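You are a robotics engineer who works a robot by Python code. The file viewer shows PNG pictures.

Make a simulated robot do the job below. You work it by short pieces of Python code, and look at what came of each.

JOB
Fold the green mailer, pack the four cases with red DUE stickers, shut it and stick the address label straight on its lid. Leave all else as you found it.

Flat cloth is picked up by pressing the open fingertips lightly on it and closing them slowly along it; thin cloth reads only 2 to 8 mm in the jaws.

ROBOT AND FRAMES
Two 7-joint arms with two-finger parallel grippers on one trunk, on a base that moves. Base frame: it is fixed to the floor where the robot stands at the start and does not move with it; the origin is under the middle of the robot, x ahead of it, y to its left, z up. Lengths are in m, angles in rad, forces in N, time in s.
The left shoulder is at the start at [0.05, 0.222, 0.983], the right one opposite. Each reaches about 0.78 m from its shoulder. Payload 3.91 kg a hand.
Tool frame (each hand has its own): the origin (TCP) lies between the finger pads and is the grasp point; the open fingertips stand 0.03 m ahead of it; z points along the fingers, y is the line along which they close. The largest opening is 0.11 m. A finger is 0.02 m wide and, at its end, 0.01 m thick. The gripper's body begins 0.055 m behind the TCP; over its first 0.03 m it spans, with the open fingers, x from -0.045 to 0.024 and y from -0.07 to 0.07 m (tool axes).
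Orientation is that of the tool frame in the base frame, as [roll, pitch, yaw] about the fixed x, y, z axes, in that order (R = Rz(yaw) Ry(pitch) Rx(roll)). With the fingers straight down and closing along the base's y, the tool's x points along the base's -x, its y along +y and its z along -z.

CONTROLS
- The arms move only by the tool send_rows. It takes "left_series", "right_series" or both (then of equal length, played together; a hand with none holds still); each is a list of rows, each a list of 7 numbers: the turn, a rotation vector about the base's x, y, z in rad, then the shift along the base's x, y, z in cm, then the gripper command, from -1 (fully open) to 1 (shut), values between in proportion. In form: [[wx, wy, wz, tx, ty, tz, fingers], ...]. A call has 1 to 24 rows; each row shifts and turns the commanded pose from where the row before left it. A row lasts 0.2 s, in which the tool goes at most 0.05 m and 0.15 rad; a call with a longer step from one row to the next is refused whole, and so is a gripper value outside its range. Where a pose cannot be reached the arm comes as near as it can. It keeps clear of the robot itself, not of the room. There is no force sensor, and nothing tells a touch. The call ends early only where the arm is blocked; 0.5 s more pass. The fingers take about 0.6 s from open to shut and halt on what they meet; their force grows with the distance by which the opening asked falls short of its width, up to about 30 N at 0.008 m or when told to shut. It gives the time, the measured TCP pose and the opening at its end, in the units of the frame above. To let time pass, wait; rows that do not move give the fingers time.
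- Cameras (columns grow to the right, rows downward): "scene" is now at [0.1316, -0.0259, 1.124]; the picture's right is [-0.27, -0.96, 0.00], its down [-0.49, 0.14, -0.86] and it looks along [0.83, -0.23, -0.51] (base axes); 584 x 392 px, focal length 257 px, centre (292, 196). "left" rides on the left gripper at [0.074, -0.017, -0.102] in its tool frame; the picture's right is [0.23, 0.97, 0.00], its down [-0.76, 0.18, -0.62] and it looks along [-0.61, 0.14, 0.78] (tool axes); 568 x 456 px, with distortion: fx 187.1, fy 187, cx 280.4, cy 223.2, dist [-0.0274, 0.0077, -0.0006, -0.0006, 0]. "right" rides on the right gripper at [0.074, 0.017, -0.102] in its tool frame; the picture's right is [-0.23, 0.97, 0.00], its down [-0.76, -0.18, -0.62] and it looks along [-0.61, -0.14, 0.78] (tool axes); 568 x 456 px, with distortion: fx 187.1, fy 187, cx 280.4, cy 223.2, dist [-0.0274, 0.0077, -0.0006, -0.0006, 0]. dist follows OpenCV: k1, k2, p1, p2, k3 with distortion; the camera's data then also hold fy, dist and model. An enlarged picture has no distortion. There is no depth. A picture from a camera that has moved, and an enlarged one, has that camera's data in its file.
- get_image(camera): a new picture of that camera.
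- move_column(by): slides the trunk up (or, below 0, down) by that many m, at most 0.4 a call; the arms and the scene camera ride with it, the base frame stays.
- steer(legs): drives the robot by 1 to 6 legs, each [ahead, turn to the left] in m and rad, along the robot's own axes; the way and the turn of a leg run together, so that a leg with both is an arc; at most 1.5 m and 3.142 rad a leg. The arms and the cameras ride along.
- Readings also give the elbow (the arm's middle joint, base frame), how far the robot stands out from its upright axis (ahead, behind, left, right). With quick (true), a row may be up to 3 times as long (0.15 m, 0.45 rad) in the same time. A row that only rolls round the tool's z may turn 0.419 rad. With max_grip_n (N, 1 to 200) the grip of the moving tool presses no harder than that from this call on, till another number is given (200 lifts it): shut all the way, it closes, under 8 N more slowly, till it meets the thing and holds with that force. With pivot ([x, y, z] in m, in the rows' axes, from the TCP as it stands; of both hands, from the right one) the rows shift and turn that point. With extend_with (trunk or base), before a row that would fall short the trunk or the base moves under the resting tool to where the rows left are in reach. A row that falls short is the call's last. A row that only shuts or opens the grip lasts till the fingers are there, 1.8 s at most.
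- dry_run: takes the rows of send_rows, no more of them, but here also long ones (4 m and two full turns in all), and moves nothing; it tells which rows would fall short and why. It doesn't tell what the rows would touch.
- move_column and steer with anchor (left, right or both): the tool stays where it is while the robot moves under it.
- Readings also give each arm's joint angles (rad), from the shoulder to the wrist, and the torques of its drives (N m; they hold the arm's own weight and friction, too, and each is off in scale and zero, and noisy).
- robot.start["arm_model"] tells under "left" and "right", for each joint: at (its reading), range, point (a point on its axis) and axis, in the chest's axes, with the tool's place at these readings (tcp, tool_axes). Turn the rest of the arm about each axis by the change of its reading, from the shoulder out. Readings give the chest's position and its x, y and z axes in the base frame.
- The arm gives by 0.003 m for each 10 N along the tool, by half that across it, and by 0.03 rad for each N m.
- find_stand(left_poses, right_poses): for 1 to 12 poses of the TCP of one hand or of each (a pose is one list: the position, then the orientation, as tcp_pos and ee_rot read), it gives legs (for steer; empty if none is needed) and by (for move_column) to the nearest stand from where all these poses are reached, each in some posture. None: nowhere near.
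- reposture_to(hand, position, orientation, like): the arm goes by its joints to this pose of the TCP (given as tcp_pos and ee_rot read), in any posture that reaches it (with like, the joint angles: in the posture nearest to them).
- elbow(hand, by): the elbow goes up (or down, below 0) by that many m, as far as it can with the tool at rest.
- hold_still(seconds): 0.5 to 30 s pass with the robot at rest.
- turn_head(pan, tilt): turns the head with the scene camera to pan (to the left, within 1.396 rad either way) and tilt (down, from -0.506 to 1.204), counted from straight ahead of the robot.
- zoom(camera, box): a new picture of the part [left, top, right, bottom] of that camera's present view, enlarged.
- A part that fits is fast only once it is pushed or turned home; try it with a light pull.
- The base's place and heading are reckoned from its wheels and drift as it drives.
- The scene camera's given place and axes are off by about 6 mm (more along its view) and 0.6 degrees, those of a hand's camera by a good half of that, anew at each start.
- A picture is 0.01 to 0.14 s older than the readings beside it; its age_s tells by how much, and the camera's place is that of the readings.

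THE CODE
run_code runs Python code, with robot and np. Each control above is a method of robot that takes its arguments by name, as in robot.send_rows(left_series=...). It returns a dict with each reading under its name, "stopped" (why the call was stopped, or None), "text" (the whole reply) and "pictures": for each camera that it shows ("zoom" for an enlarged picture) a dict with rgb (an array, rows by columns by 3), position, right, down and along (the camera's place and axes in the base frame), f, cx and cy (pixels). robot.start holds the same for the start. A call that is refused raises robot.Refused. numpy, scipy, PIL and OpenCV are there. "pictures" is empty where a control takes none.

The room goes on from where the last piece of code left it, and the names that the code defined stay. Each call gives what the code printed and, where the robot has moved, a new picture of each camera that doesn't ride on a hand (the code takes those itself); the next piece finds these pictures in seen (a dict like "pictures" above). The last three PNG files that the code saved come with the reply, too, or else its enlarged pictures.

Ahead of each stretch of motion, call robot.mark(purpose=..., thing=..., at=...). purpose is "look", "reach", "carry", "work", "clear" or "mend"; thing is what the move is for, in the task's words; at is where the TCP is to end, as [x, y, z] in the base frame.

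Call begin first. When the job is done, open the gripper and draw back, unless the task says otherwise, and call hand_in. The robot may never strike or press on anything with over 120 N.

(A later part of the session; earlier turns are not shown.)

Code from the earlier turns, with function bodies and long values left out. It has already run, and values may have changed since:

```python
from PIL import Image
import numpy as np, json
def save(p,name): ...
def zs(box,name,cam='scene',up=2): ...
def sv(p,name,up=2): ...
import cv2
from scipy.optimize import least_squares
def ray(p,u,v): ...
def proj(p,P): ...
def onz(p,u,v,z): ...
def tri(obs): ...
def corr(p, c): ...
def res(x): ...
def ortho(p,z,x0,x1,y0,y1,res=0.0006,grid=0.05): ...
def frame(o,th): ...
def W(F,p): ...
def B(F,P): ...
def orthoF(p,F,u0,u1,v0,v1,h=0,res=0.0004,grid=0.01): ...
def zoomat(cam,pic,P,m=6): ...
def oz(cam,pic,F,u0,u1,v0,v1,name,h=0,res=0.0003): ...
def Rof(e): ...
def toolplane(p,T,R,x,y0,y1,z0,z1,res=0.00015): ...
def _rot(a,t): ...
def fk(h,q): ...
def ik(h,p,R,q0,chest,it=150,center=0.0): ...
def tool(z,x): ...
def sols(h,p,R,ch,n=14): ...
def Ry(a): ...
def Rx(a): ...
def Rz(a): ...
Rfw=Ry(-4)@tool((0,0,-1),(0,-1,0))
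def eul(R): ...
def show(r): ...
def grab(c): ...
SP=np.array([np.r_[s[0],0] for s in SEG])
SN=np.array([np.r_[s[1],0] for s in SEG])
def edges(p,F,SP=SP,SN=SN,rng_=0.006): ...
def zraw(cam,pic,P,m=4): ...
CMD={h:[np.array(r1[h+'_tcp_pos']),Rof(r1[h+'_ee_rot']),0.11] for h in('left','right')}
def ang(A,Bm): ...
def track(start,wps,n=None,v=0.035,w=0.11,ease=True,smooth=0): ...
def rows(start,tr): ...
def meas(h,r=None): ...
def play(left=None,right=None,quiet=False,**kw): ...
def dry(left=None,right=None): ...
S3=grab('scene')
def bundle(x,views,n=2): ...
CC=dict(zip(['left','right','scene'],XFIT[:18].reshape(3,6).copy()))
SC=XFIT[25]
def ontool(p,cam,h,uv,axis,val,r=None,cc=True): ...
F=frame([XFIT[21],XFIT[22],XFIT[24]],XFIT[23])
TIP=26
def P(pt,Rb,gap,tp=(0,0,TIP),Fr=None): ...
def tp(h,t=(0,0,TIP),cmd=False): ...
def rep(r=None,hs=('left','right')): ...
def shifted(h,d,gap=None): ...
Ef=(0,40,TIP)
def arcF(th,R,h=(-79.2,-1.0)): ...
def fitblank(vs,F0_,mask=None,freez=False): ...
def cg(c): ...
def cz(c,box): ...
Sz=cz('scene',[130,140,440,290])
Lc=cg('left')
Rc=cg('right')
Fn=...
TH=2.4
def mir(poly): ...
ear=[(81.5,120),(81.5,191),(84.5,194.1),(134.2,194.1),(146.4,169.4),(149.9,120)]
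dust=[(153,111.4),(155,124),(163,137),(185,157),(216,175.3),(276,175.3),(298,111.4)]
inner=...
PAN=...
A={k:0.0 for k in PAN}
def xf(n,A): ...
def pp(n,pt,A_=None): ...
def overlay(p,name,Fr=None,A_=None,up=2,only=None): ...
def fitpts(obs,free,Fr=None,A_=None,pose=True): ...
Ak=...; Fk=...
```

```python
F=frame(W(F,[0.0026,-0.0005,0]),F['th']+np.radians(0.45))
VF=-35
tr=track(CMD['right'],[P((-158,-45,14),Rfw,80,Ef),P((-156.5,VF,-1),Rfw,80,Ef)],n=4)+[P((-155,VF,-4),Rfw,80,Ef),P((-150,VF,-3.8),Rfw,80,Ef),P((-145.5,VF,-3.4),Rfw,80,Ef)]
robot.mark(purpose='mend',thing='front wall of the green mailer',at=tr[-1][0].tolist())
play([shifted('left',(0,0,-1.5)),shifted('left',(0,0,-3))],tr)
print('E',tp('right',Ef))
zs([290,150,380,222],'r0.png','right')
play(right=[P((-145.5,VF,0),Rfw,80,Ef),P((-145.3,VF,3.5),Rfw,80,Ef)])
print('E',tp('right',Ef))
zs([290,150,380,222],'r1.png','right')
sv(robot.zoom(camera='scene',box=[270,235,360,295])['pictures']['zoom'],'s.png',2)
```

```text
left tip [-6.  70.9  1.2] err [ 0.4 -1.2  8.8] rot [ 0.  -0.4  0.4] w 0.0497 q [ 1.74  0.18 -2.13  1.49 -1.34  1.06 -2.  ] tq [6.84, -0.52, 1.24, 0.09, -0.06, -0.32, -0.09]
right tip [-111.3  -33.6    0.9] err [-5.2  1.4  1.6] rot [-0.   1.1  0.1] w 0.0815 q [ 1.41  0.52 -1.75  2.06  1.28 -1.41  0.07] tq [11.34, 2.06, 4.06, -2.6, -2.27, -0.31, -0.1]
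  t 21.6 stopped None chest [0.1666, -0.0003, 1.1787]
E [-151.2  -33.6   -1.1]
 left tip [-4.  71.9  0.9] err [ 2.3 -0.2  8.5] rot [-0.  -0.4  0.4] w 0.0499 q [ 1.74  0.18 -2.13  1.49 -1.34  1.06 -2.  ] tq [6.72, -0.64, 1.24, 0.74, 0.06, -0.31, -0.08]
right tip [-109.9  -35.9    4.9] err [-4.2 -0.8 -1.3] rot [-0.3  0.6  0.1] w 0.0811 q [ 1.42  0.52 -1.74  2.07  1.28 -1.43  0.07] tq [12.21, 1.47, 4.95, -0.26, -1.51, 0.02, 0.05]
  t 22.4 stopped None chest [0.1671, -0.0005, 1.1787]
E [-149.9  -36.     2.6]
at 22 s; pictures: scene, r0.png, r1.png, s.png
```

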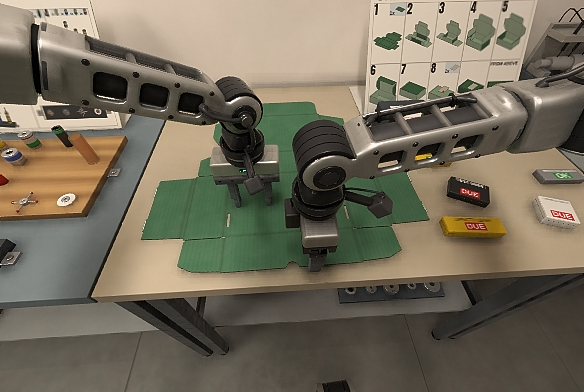

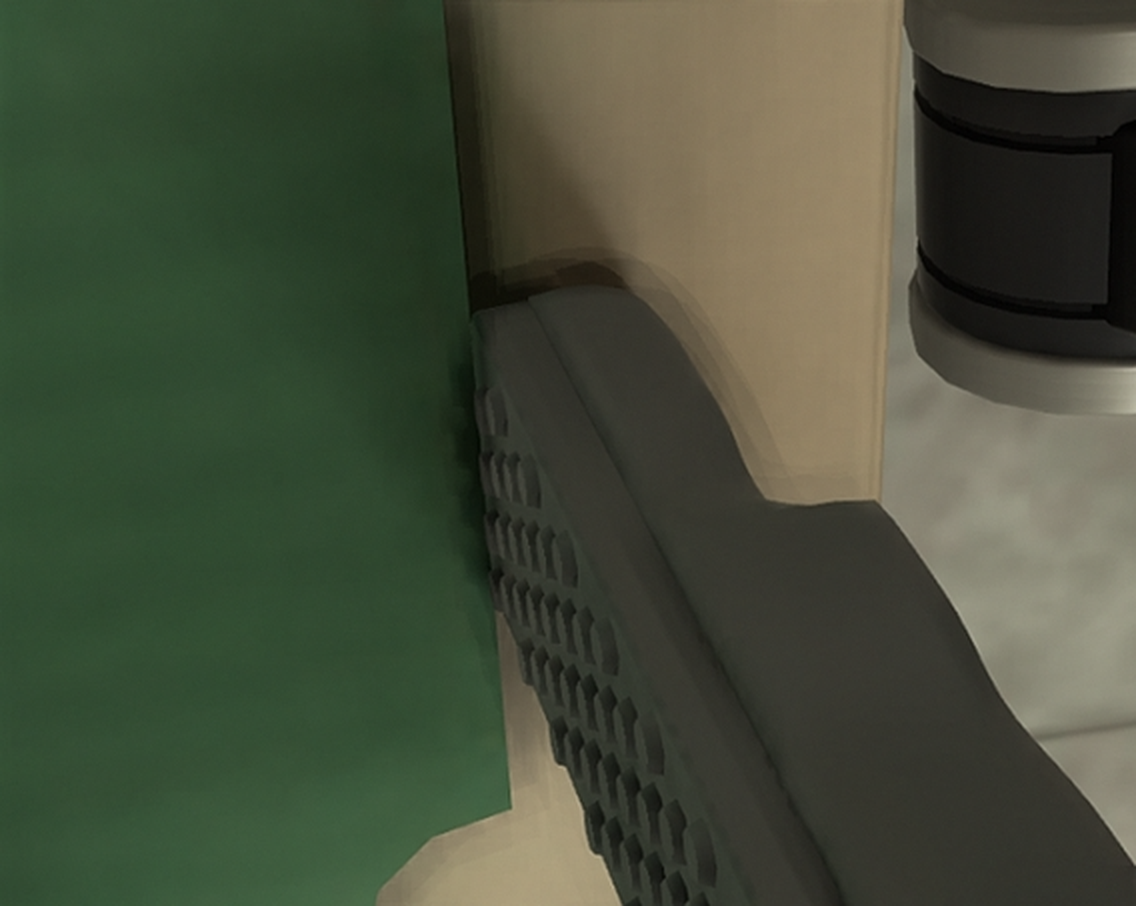

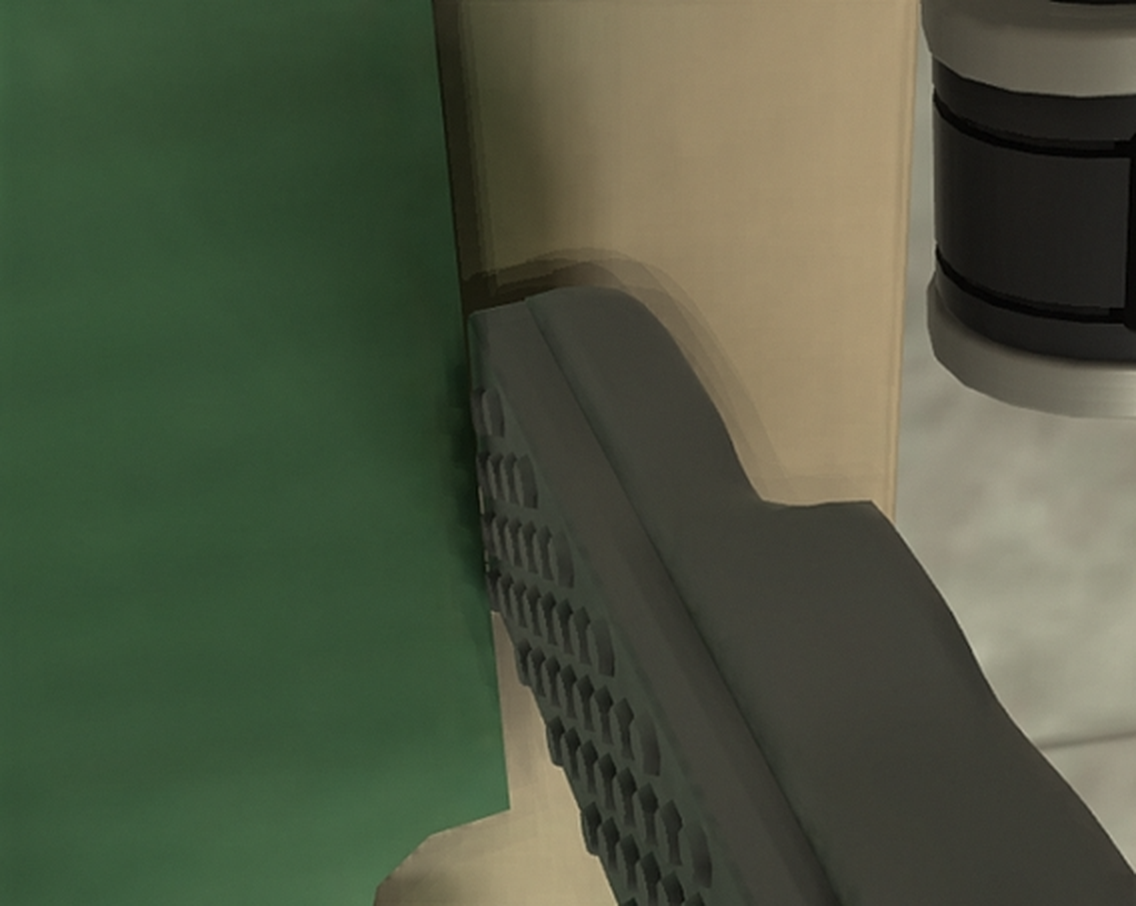

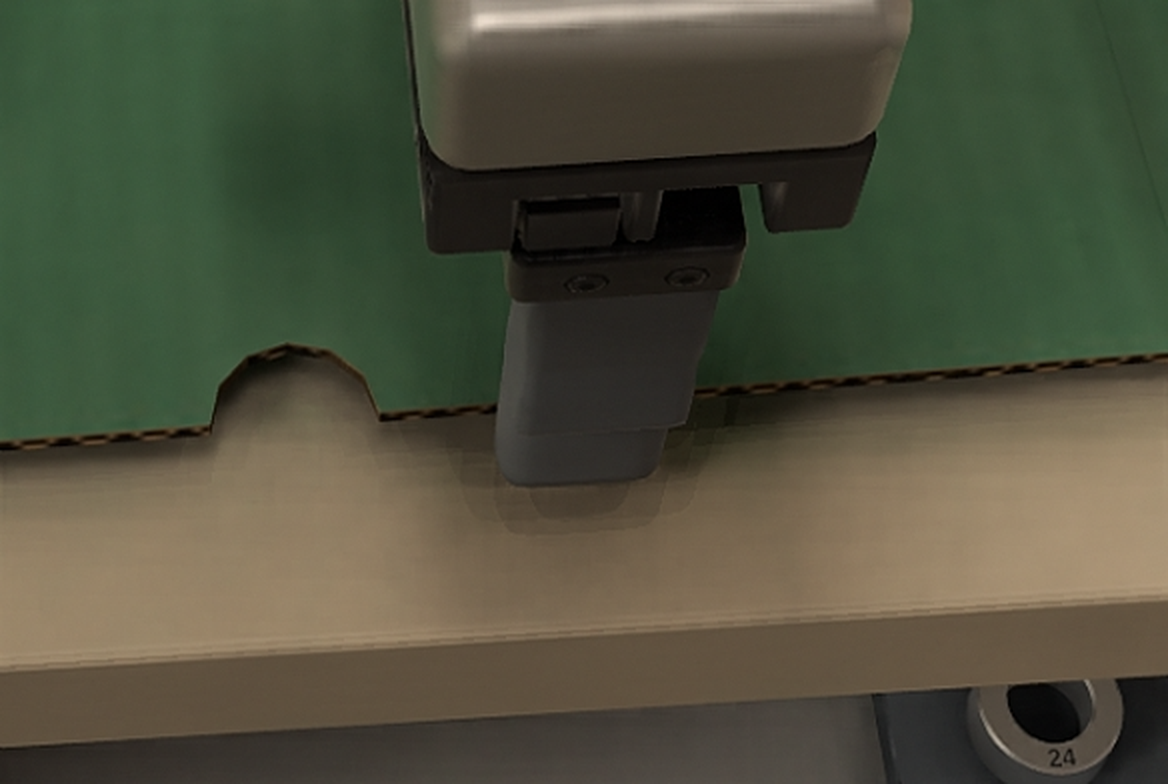

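```python
def arcF(th,R,v=VF,h=(-77.4,-0.3)):
    t=np.radians(th); return (h[0]-R*np.cos(t),v,h[1]+R*np.sin(t))
robot.mark(purpose='work',thing='fold the front wall of the green mailer up',at=P(arcF(16,67),Rfw,80,Ef)[0].tolist())
play(right=[P(arcF(t,R_),Rfw,80,Ef) for t,R_ in[(7,67.3),(11.5,67),(16,67)]])
print('E',tp('right',Ef))
zs([290,150,380,222],'r1.png','right')
sv(robot.zoom(camera='scene',box=[160,190,420,300])['pictures']['zoom'],'s.png',2)
```

```text
left tip [-4.2 70.9  1.1] err [ 2.2 -1.2  8.7] rot [ 0.  -0.4  0.4] w 0.0499 q [ 1.74  0.18 -2.13  1.49 -1.34  1.06 -2.  ] tq [6.35, -1.34, 0.88, 0.6, 0.2, -0.02, -0.15]
right tip [-105.3  -36.5   18.7] err [-3.1 -1.3 -2.2] rot [-0.5  0.6  0.2] w 0.0811 q [ 1.45  0.52 -1.72  2.07  1.32 -1.45  0.06] tq [12.87, 1.71, 5.42, -0.57, -1.48, 0.02, 0.06]
  t 23.4 stopped None chest [0.1668, 0.001, 1.1775]
E [-145.2  -36.7   16.4]
at 23 s; pictures: scene, r1.png, s.png
```

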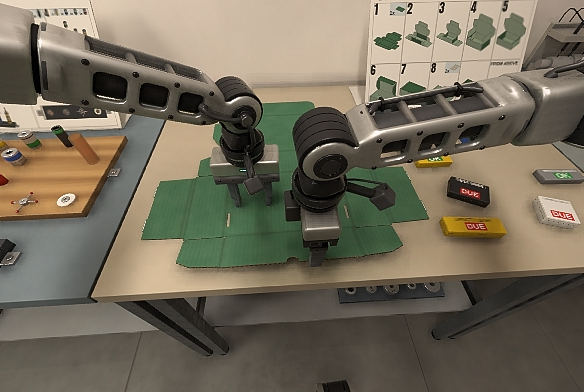

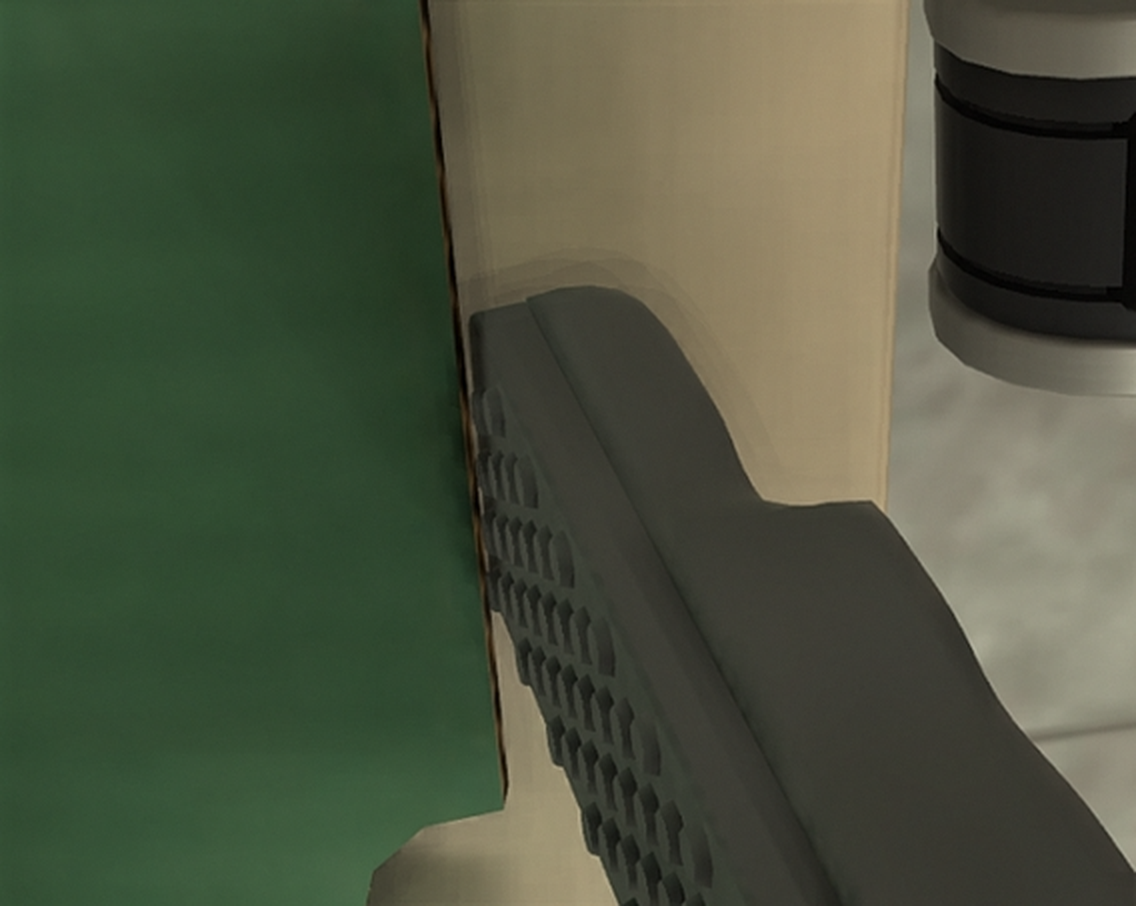

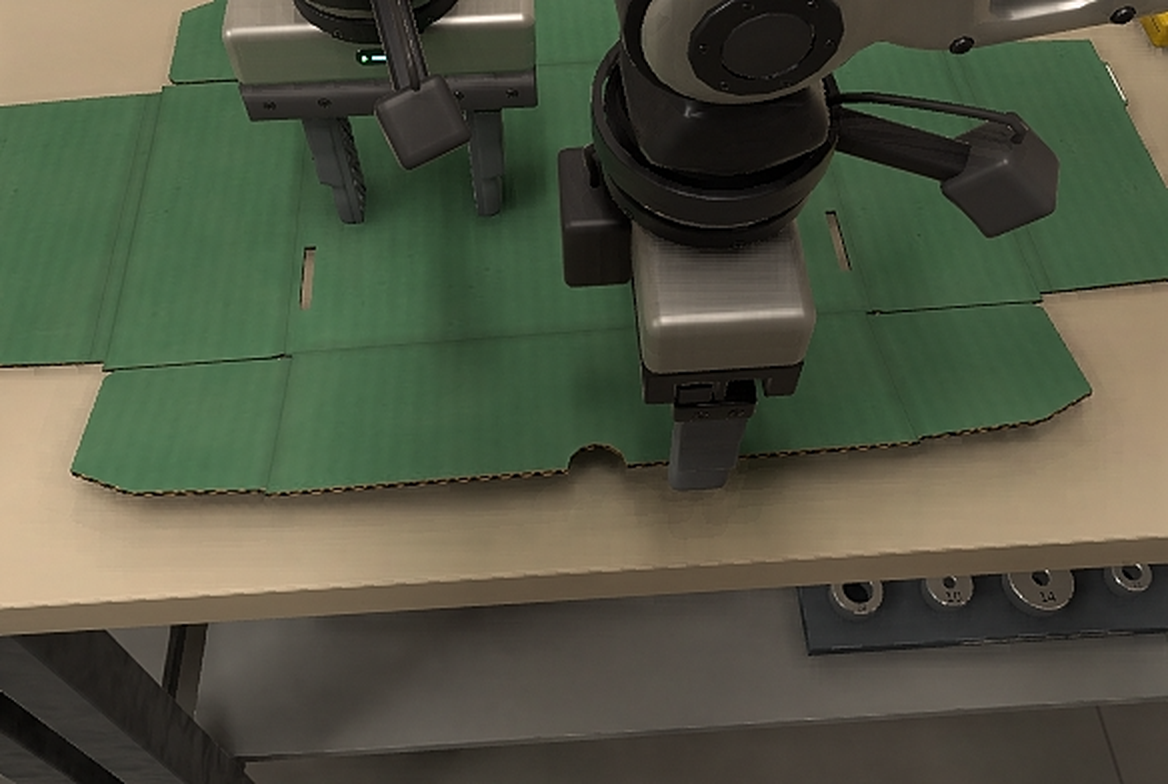

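```python
play(right=[P(arcF(t,R_,h=(hu,-0.3)),Rfw,80,Ef) for t,R_,hu in[(21,67,-76),(28,67,-75.3),(36,67,-75),(44,67,-75),(52,67,-75)]])
print('E',tp('right',Ef))
zs([290,150,380,222],'r1.png','right')
Sz=cz('scene',[130,160,440,300]); sv(Sz,'s.png',2)
```

```text
left tip [-2.9 70.6  0.7] err [ 3.4 -1.6  8.3] rot [ 0.1 -0.6  0.4] w 0.0499 q [ 1.74  0.18 -2.13  1.49 -1.34  1.06 -2.  ] tq [6.01, -1.37, 1.11, 1.32, 0.52, 0.04, -0.16]
right tip [-82.4 -34.8  55.8] err [-5.6  0.3  0.6] rot [-0.3  1.   0.3] w 0.0814 q [ 1.51  0.52 -1.65  2.    1.43 -1.5  -0.03] tq [12.15, 0.91, 4.73, -2.84, -1.91, 0.41, 0.05]
  t 24.8 stopped None chest [0.1666, 0.001, 1.1776]
E [-122.3  -35.    53.7]
at 25 s; pictures: scene, r1.png, s.png
```

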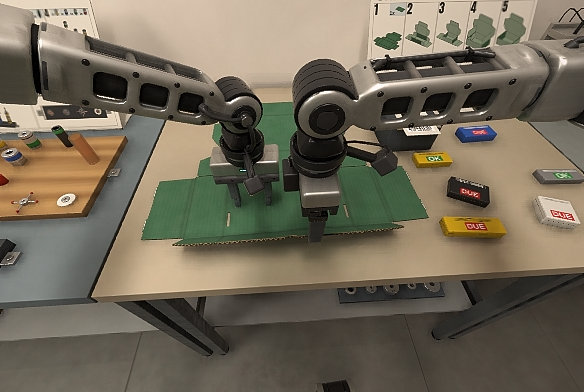

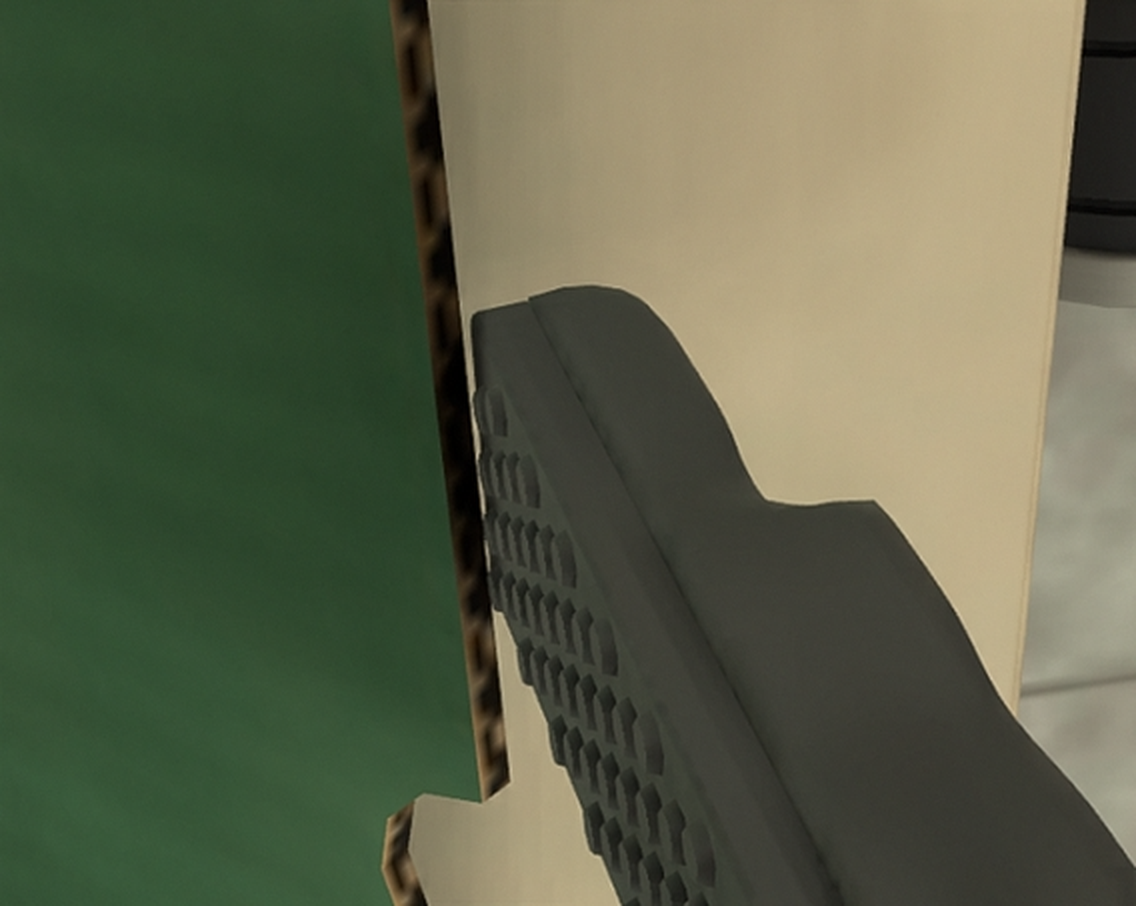

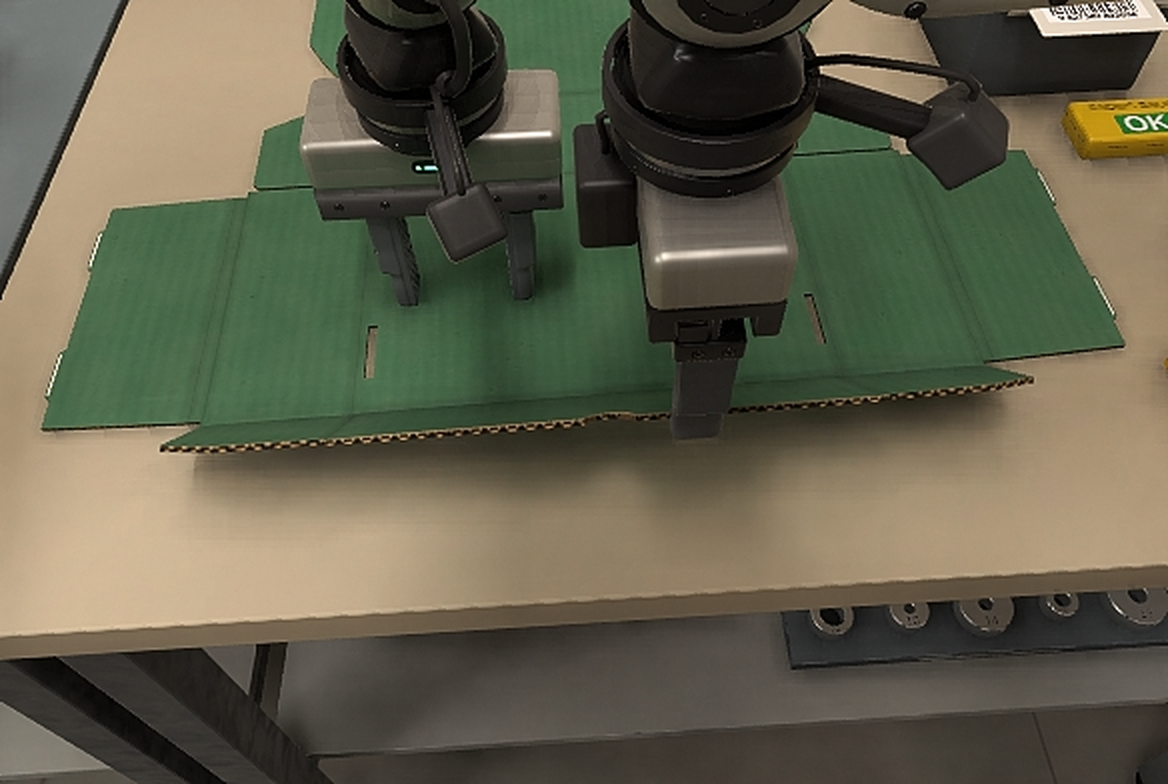

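```python
play(right=[P(p_,Rfw,80,Ef) for p_ in[(-124,-35,54),(-135,-42,46),(-144,-53,33),(-148,-62,20)]])
print('E',tp('right',Ef))
Rc=cg('right'); sv(Rc,'r.png')
Sz=cz('scene',[130,160,440,300]); sv(Sz,'s.png',2)
```

```text
left tip [-2.9 70.6  0.7] err [ 3.4 -1.6  8.3] rot [ 0.1 -0.5  0.4] w 0.0499 q [ 1.74  0.18 -2.14  1.48 -1.34  1.06 -2.  ] tq [5.89, -1.26, 0.78, 0.83, 0.22, -0.08, -0.18]
right tip [-109.3  -61.2   23.5] err [-1.1  0.8  0.7] rot [ 0.   0.1 -0.1] w 0.08 q [ 1.45  0.62 -1.73  2.14  1.3  -1.44  0.04] tq [10.03, 0.62, 3.68, 1.57, 0.0, -0.29, -0.06]
  t 26.1 stopped None chest [0.1682, -0.0002, 1.1815]
E [-149.2  -61.1   20.8]
at 26 s; pictures: scene, r.png, s.png
```

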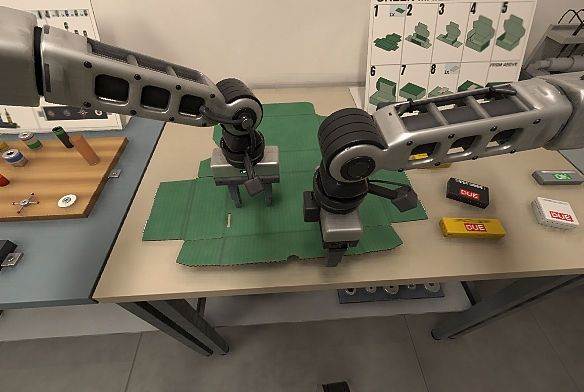

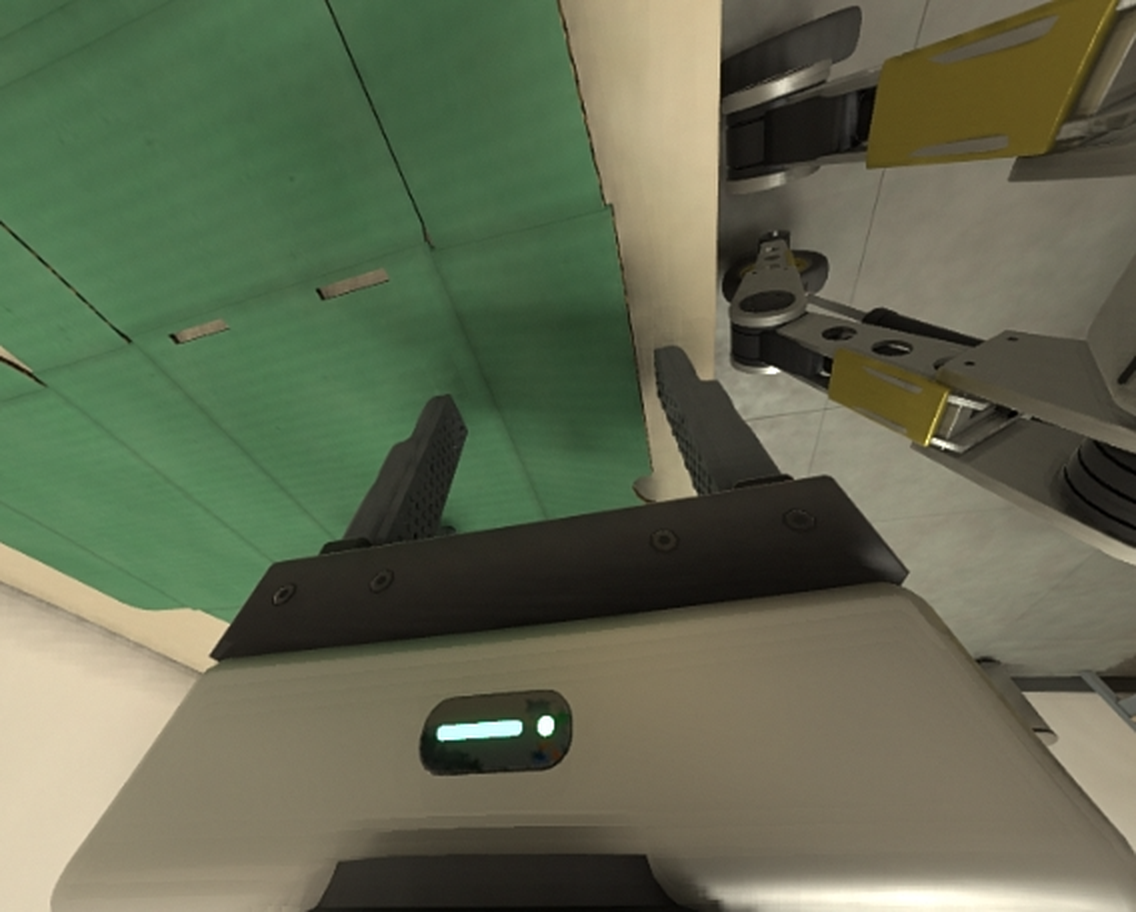

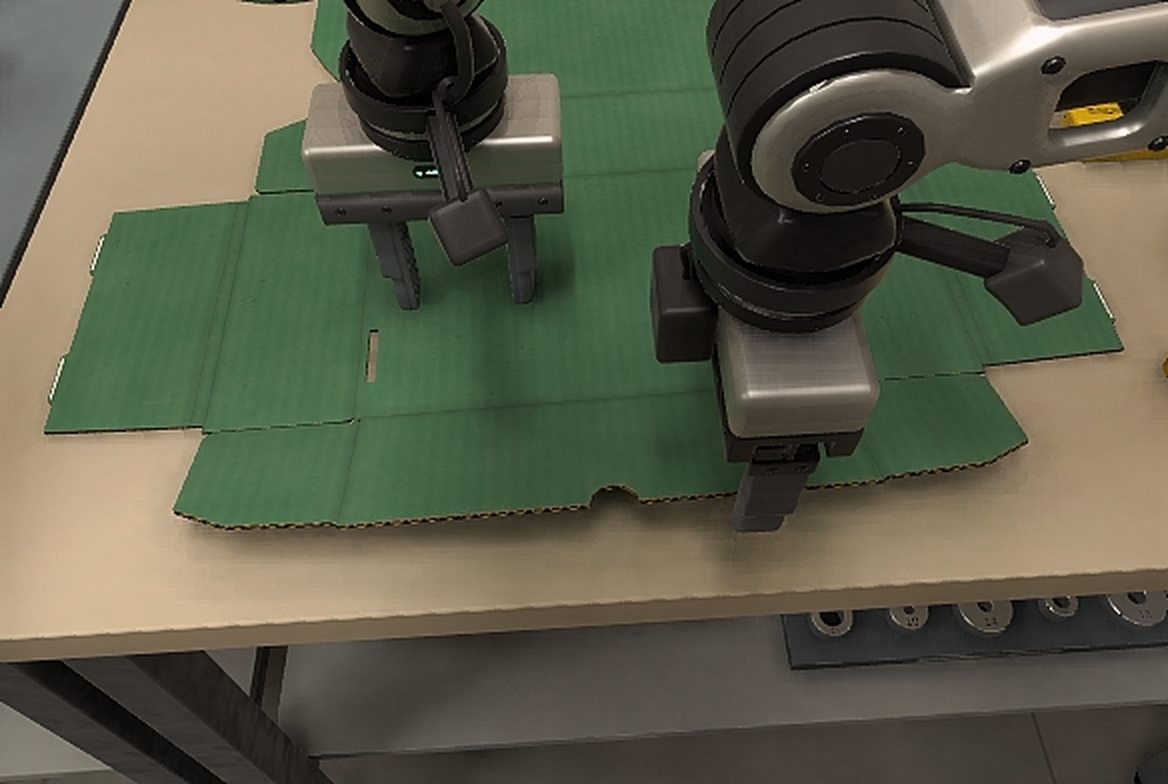

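```python
Fk,Ak=fitpts([(Rc,'front',(-151.7,-120),(611,205)),(Rc,'front',(-151.7,-11),(650,474)),(Rc,'floor',(-79.2,-120),(432,247)),(Rc,'floor',(79.2,-120),(130,341)),(Rc,'back',(151.7,-111.4),(45,384)),
 (Sz,'siL',(-73.3,273.4),(45,432)),(Sz,'siL',(73.3,273.4),(114,213)),(Sz,'siR',(-73.3,-273.4),(1123,348)),(Sz,'feL',(-134.2,194.1),(174,511)),(Sz,'feR',(-134.2,-194.1),(1027,440)),(Sz,'front',(-151.7,11),(590,504))],['front'])
overlay(Sz,'s.png',Fk,Ak)
```

```text
pose [4.  0.6 1.1] {'front': np.float64(19.8)} res [-0. -1.  2. -0. -3.  1.  1. -0.  3.  2. -0. -1.  2. -1.  1.  2. -0. -2.
  1.  1. -1. -0.]
at 26 s; pictures: s.png
```

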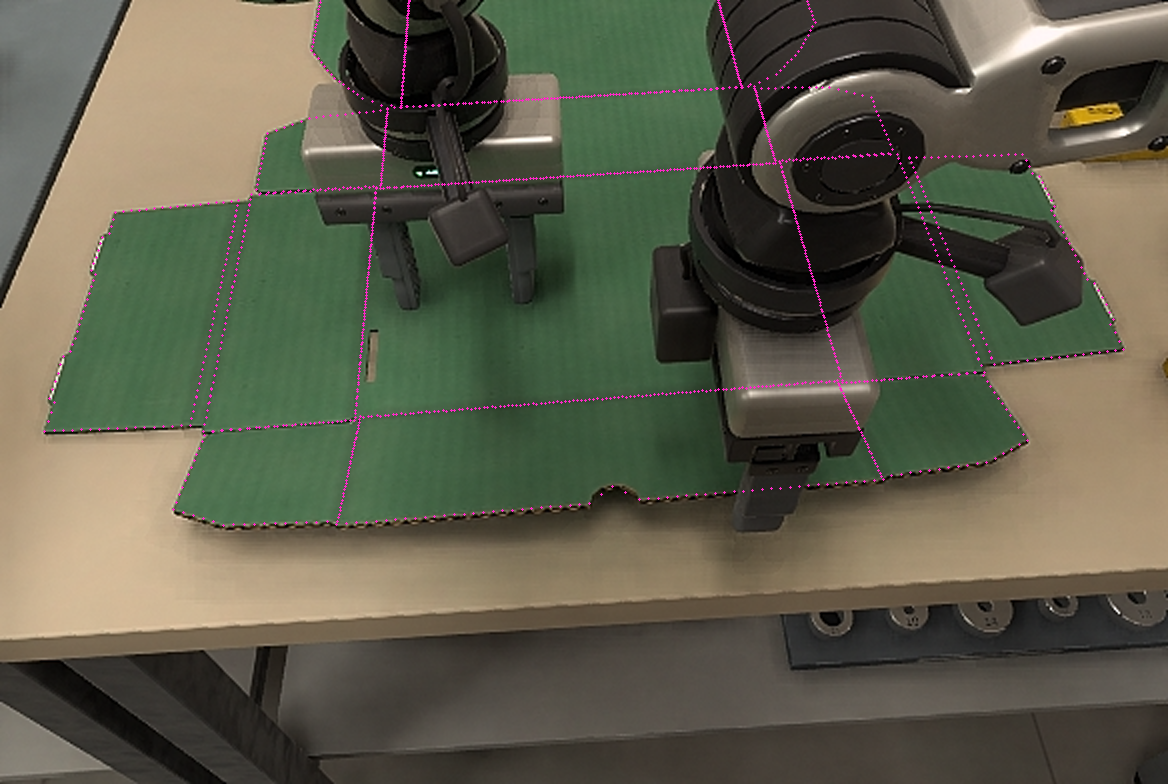

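```python
F=Fk; A=Ak
def Rf(beta): return Ry(-beta)@tool((0,0,-1),(0,-1,0))
def pushF(th,beta,s=13,inter=0.8,v=-62,gap=80):
    t=np.radians(th); h=np.array([-79.2,-1.2]); d=np.array([-np.cos(t),np.sin(t)]); n=np.array([-np.sin(t),-np.cos(t)])
    if th+beta<90:
        K=h+d*(72.5-inter)+n*1.3; b=np.radians(beta); E=K-s*np.array([-np.sin(b),np.cos(b)])
    else: E=h+d*(72.5-s)+n*1.3
    return P((E[0],v,E[1]),Rf(beta),gap,(0,gap/2,TIP))
tr=[P((-151,-62,11),Rf(7),80,Ef)]+[pushF(t,b) for t,b in[(21,12),(27,17),(36,21),(47,24),(59,25),(72,25),(86,25),(100,25),(112,25),(121,25),(126,25),(126,25),(115,25),(98,25),(80,25),(72,25)]]
robot.mark(purpose='work',thing='fold the front wall of the green mailer up',at=tr[-1][0].tolist())
play(right=tr)
print('E',tp('right',Ef))
Rc=cg('right'); sv(Rc,'r.png')
Sz=cz('scene',[130,160,440,300]); sv(Sz,'s.png',2)
```

```text
left tip [-5.5 69.9  0.7] err [ 3.5 -1.8  8.3] rot [ 0.1 -0.5  0.4] w 0.0501 q [ 1.74  0.18 -2.13  1.49 -1.34  1.06 -2.  ] tq [5.79, -1.43, 0.67, 1.15, 0.36, 0.04, -0.19]
right tip [-63.6 -61.8  72.1] err [-1.   0.2  0.2] rot [-0.1  0.   0.1] w 0.0801 q [ 1.56  0.64 -1.73  2.26  1.03 -1.5   0.14] tq [9.43, 0.51, 3.59, 0.16, -0.7, -0.3, -0.06]
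  t 29.8 stopped None chest [0.1674, 0.0007, 1.1763]
E [-99.8 -61.8  55.2]
at 30 s; pictures: scene, r.png, s.png
```

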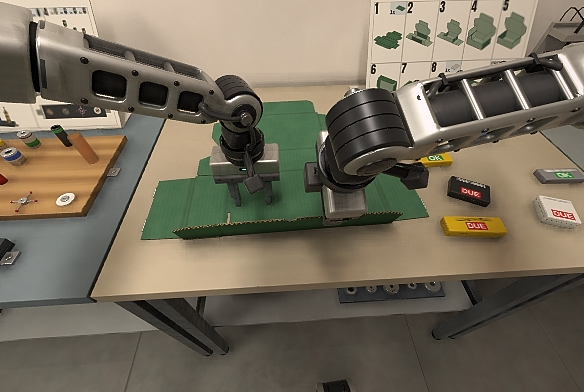

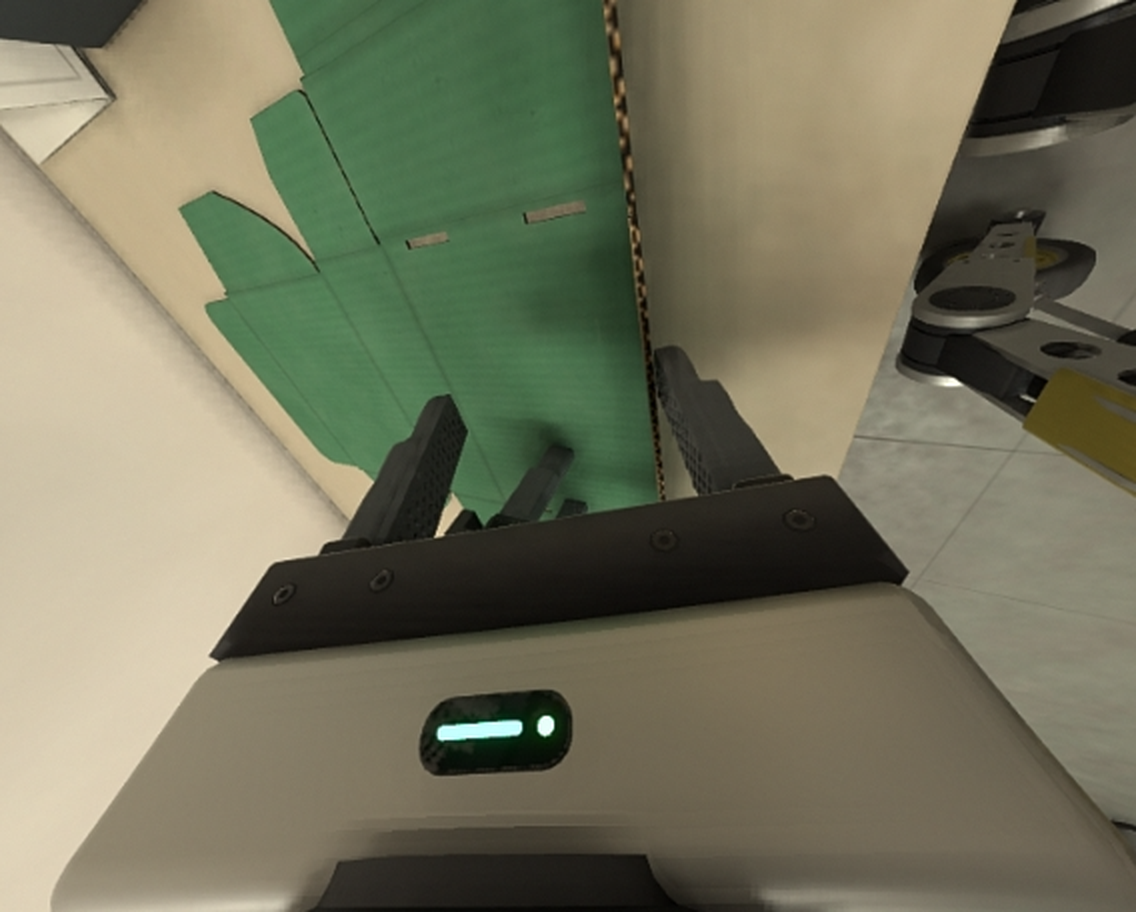

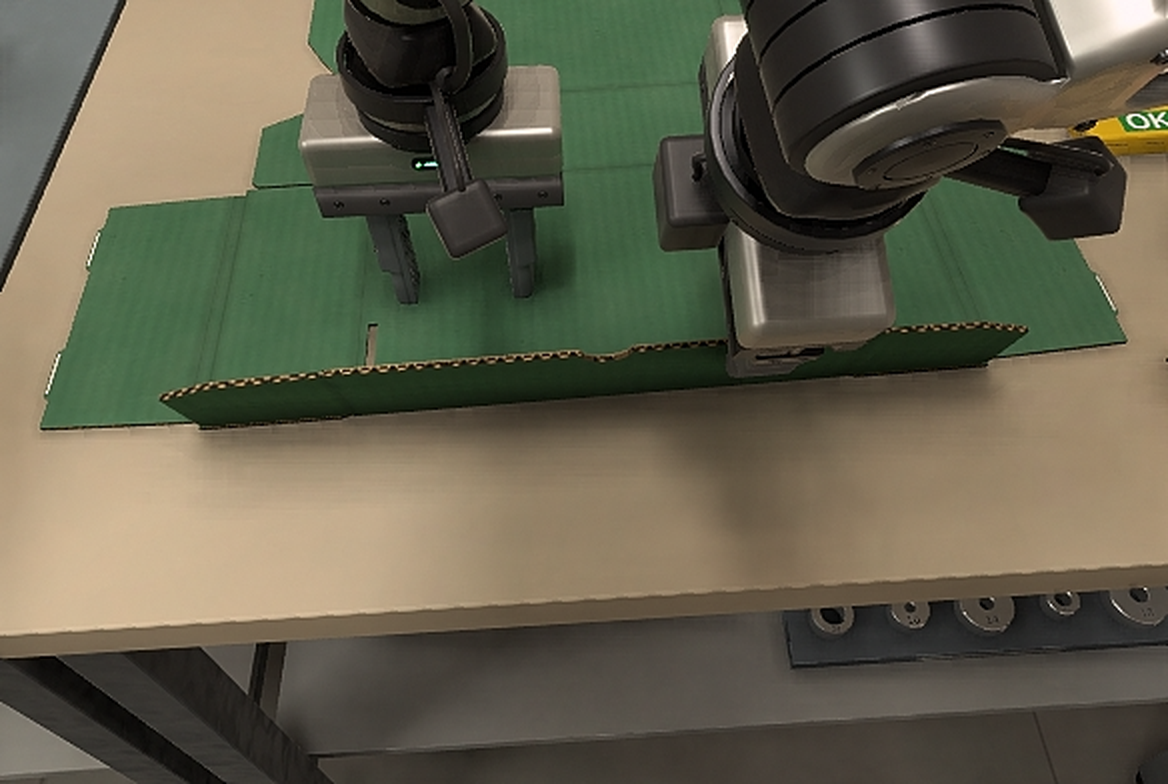

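```python
Fk,Ak=fitpts([(Rc,'floor',(79.2,-120),(379,243)),(Rc,'back',(151.7,-111.4),(319,271)),(Rc,'front',(-151.7,-120),(621,152)),
 (Sz,'siL',(-73.3,273.4),(41,428)),(Sz,'siL',(73.3,273.4),(110,209)),(Sz,'siR',(-73.3,-273.4),(1127,341)),(Sz,'feL',(-134.2,194.1),(161,396)),(Sz,'feR',(-134.2,-194.1),(1027,326)),(Sz,'front',(-151.7,11),(582,351))],['front'],A_={**A,'front':75})
zs([290,150,380,262],'r1.png','right')
print(pp('front',(-139,-62,-2.6),Ak))
```

```text
pose [ 0.9 -4.5  1.2] {'front': np.float64(70.5)} res [-6. -6. -3. -3.  3. 32.  9.  6.  6.  3.  6. -8. 12.  7. 10. -2. 13.  4.]
[-100.4923  -62.       54.6985]
at 30 s; pictures: r1.png
```

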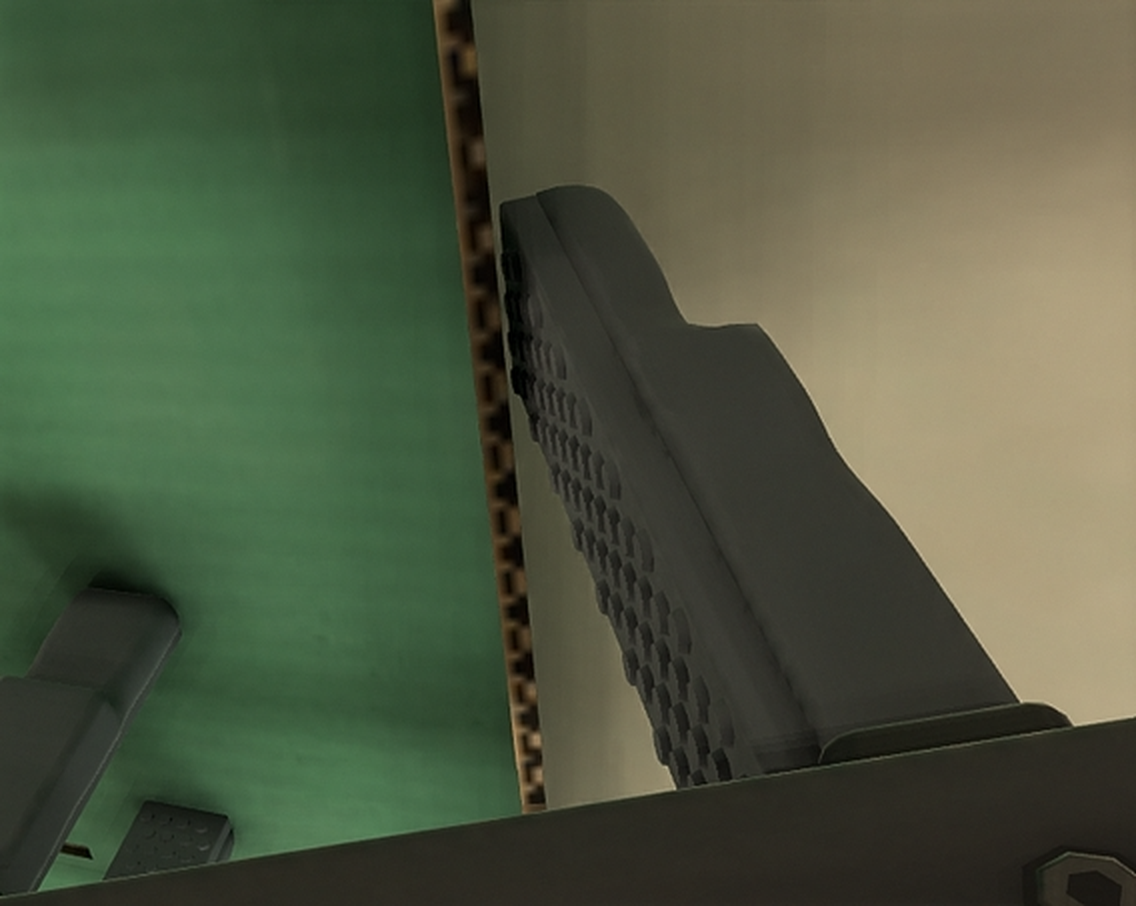

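```python
play(right=[pushF(t,b,inter=i) for t,b,i in[(60,25,0),(50,24,-1),(41,22,-2)]])
Rc=cg('right'); sv(Rc,'r.png')
Sz=cz('scene',[130,160,440,300]); sv(Sz,'s.png',2)
```

```text
left tip [-5.5 69.9  0.7] err [ 3.5 -1.8  8.3] rot [ 0.1 -0.5  0.4] w 0.0501 q [ 1.74  0.18 -2.13  1.49 -1.34  1.06 -2.  ] tq [5.97, -1.35, 0.51, 1.1, 0.39, 0.09, -0.12]
right tip [-95.3 -60.7  48.8] err [-1.   1.2 -0.8] rot [0.2 0.1 0.1] w 0.08 q [ 1.51  0.63 -1.76  2.32  1.   -1.52  0.21] tq [9.12, 1.5, 3.43, 1.81, -0.33, -0.21, -0.15]
  t 30.8 stopped None chest [0.1675, 0.0007, 1.1763]
at 31 s; pictures: scene, r.png, s.png
```

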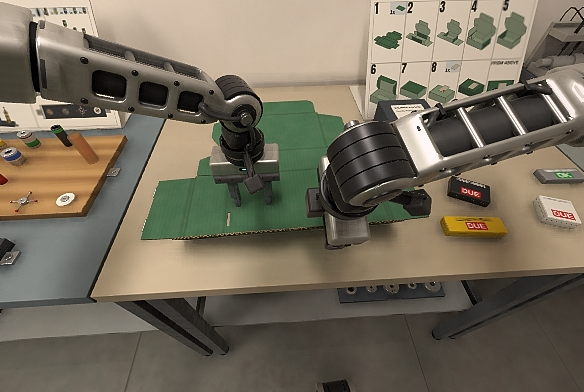

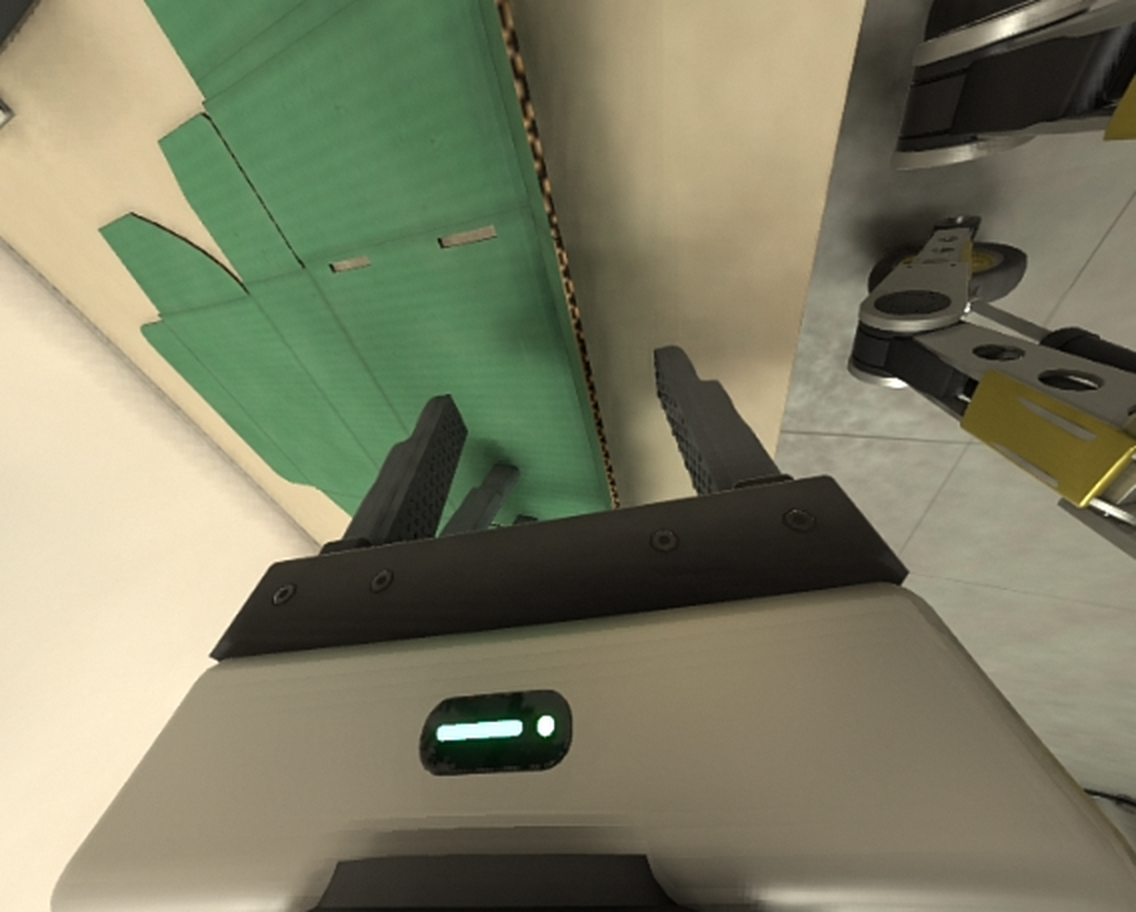

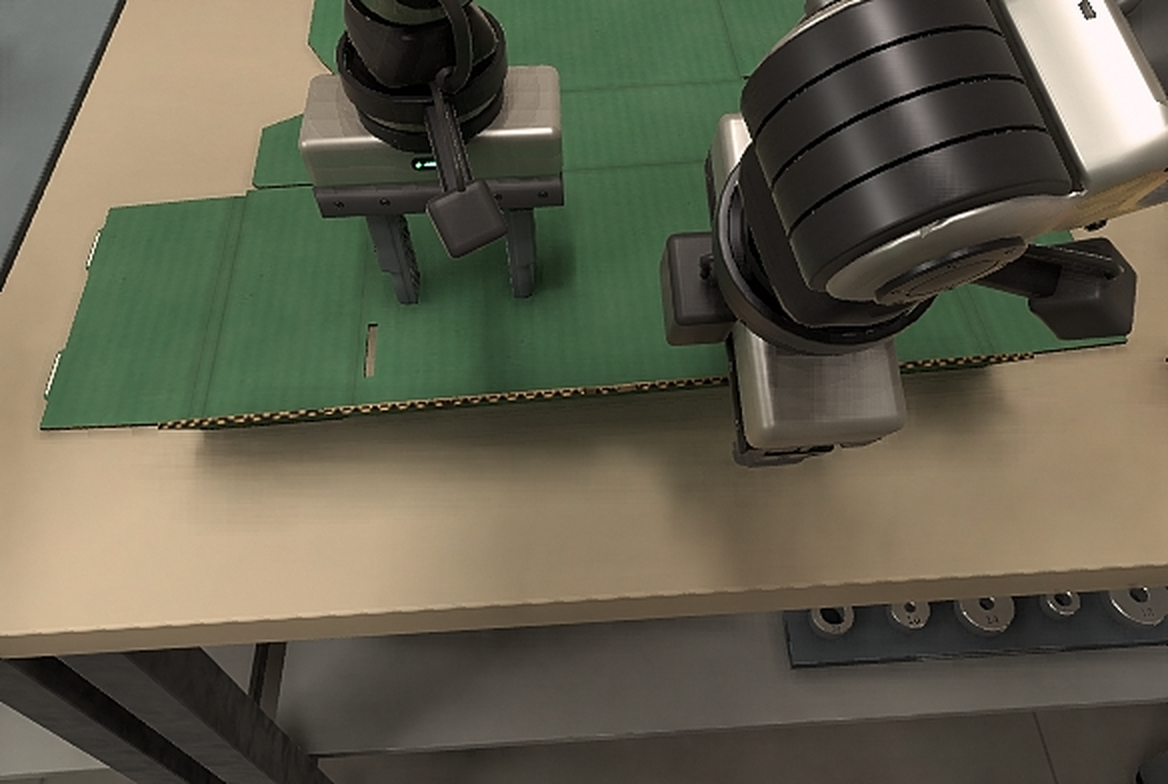

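```python
Fk,Ak=fitpts([(Rc,'floor',(79.2,-120),(305,267)),(Rc,'back',(151.7,-111.4),(248,293)),
 (Sz,'siL',(-73.3,273.4),(41,428)),(Sz,'siL',(73.3,273.4),(110,209)),(Sz,'siR',(-73.3,-273.4),(1127,341)),(Sz,'feL',(-134.2,194.1),(158,424)),(Sz,'feR',(-134.2,-194.1),(1033,353))],['front'],A_={**A,'front':60})
overlay(Rc,'r.png',Fk,Ak,only=['front','feR','floor','soR'])
```

```text
pose [0.  0.2 0.3] {'front': np.float64(60.0)} res [-2. -1.  1.  1. -1.  1.  1. -0. -0.  1.  1. -0. -1.  0.]
at 31 s; pictures: r.png
```

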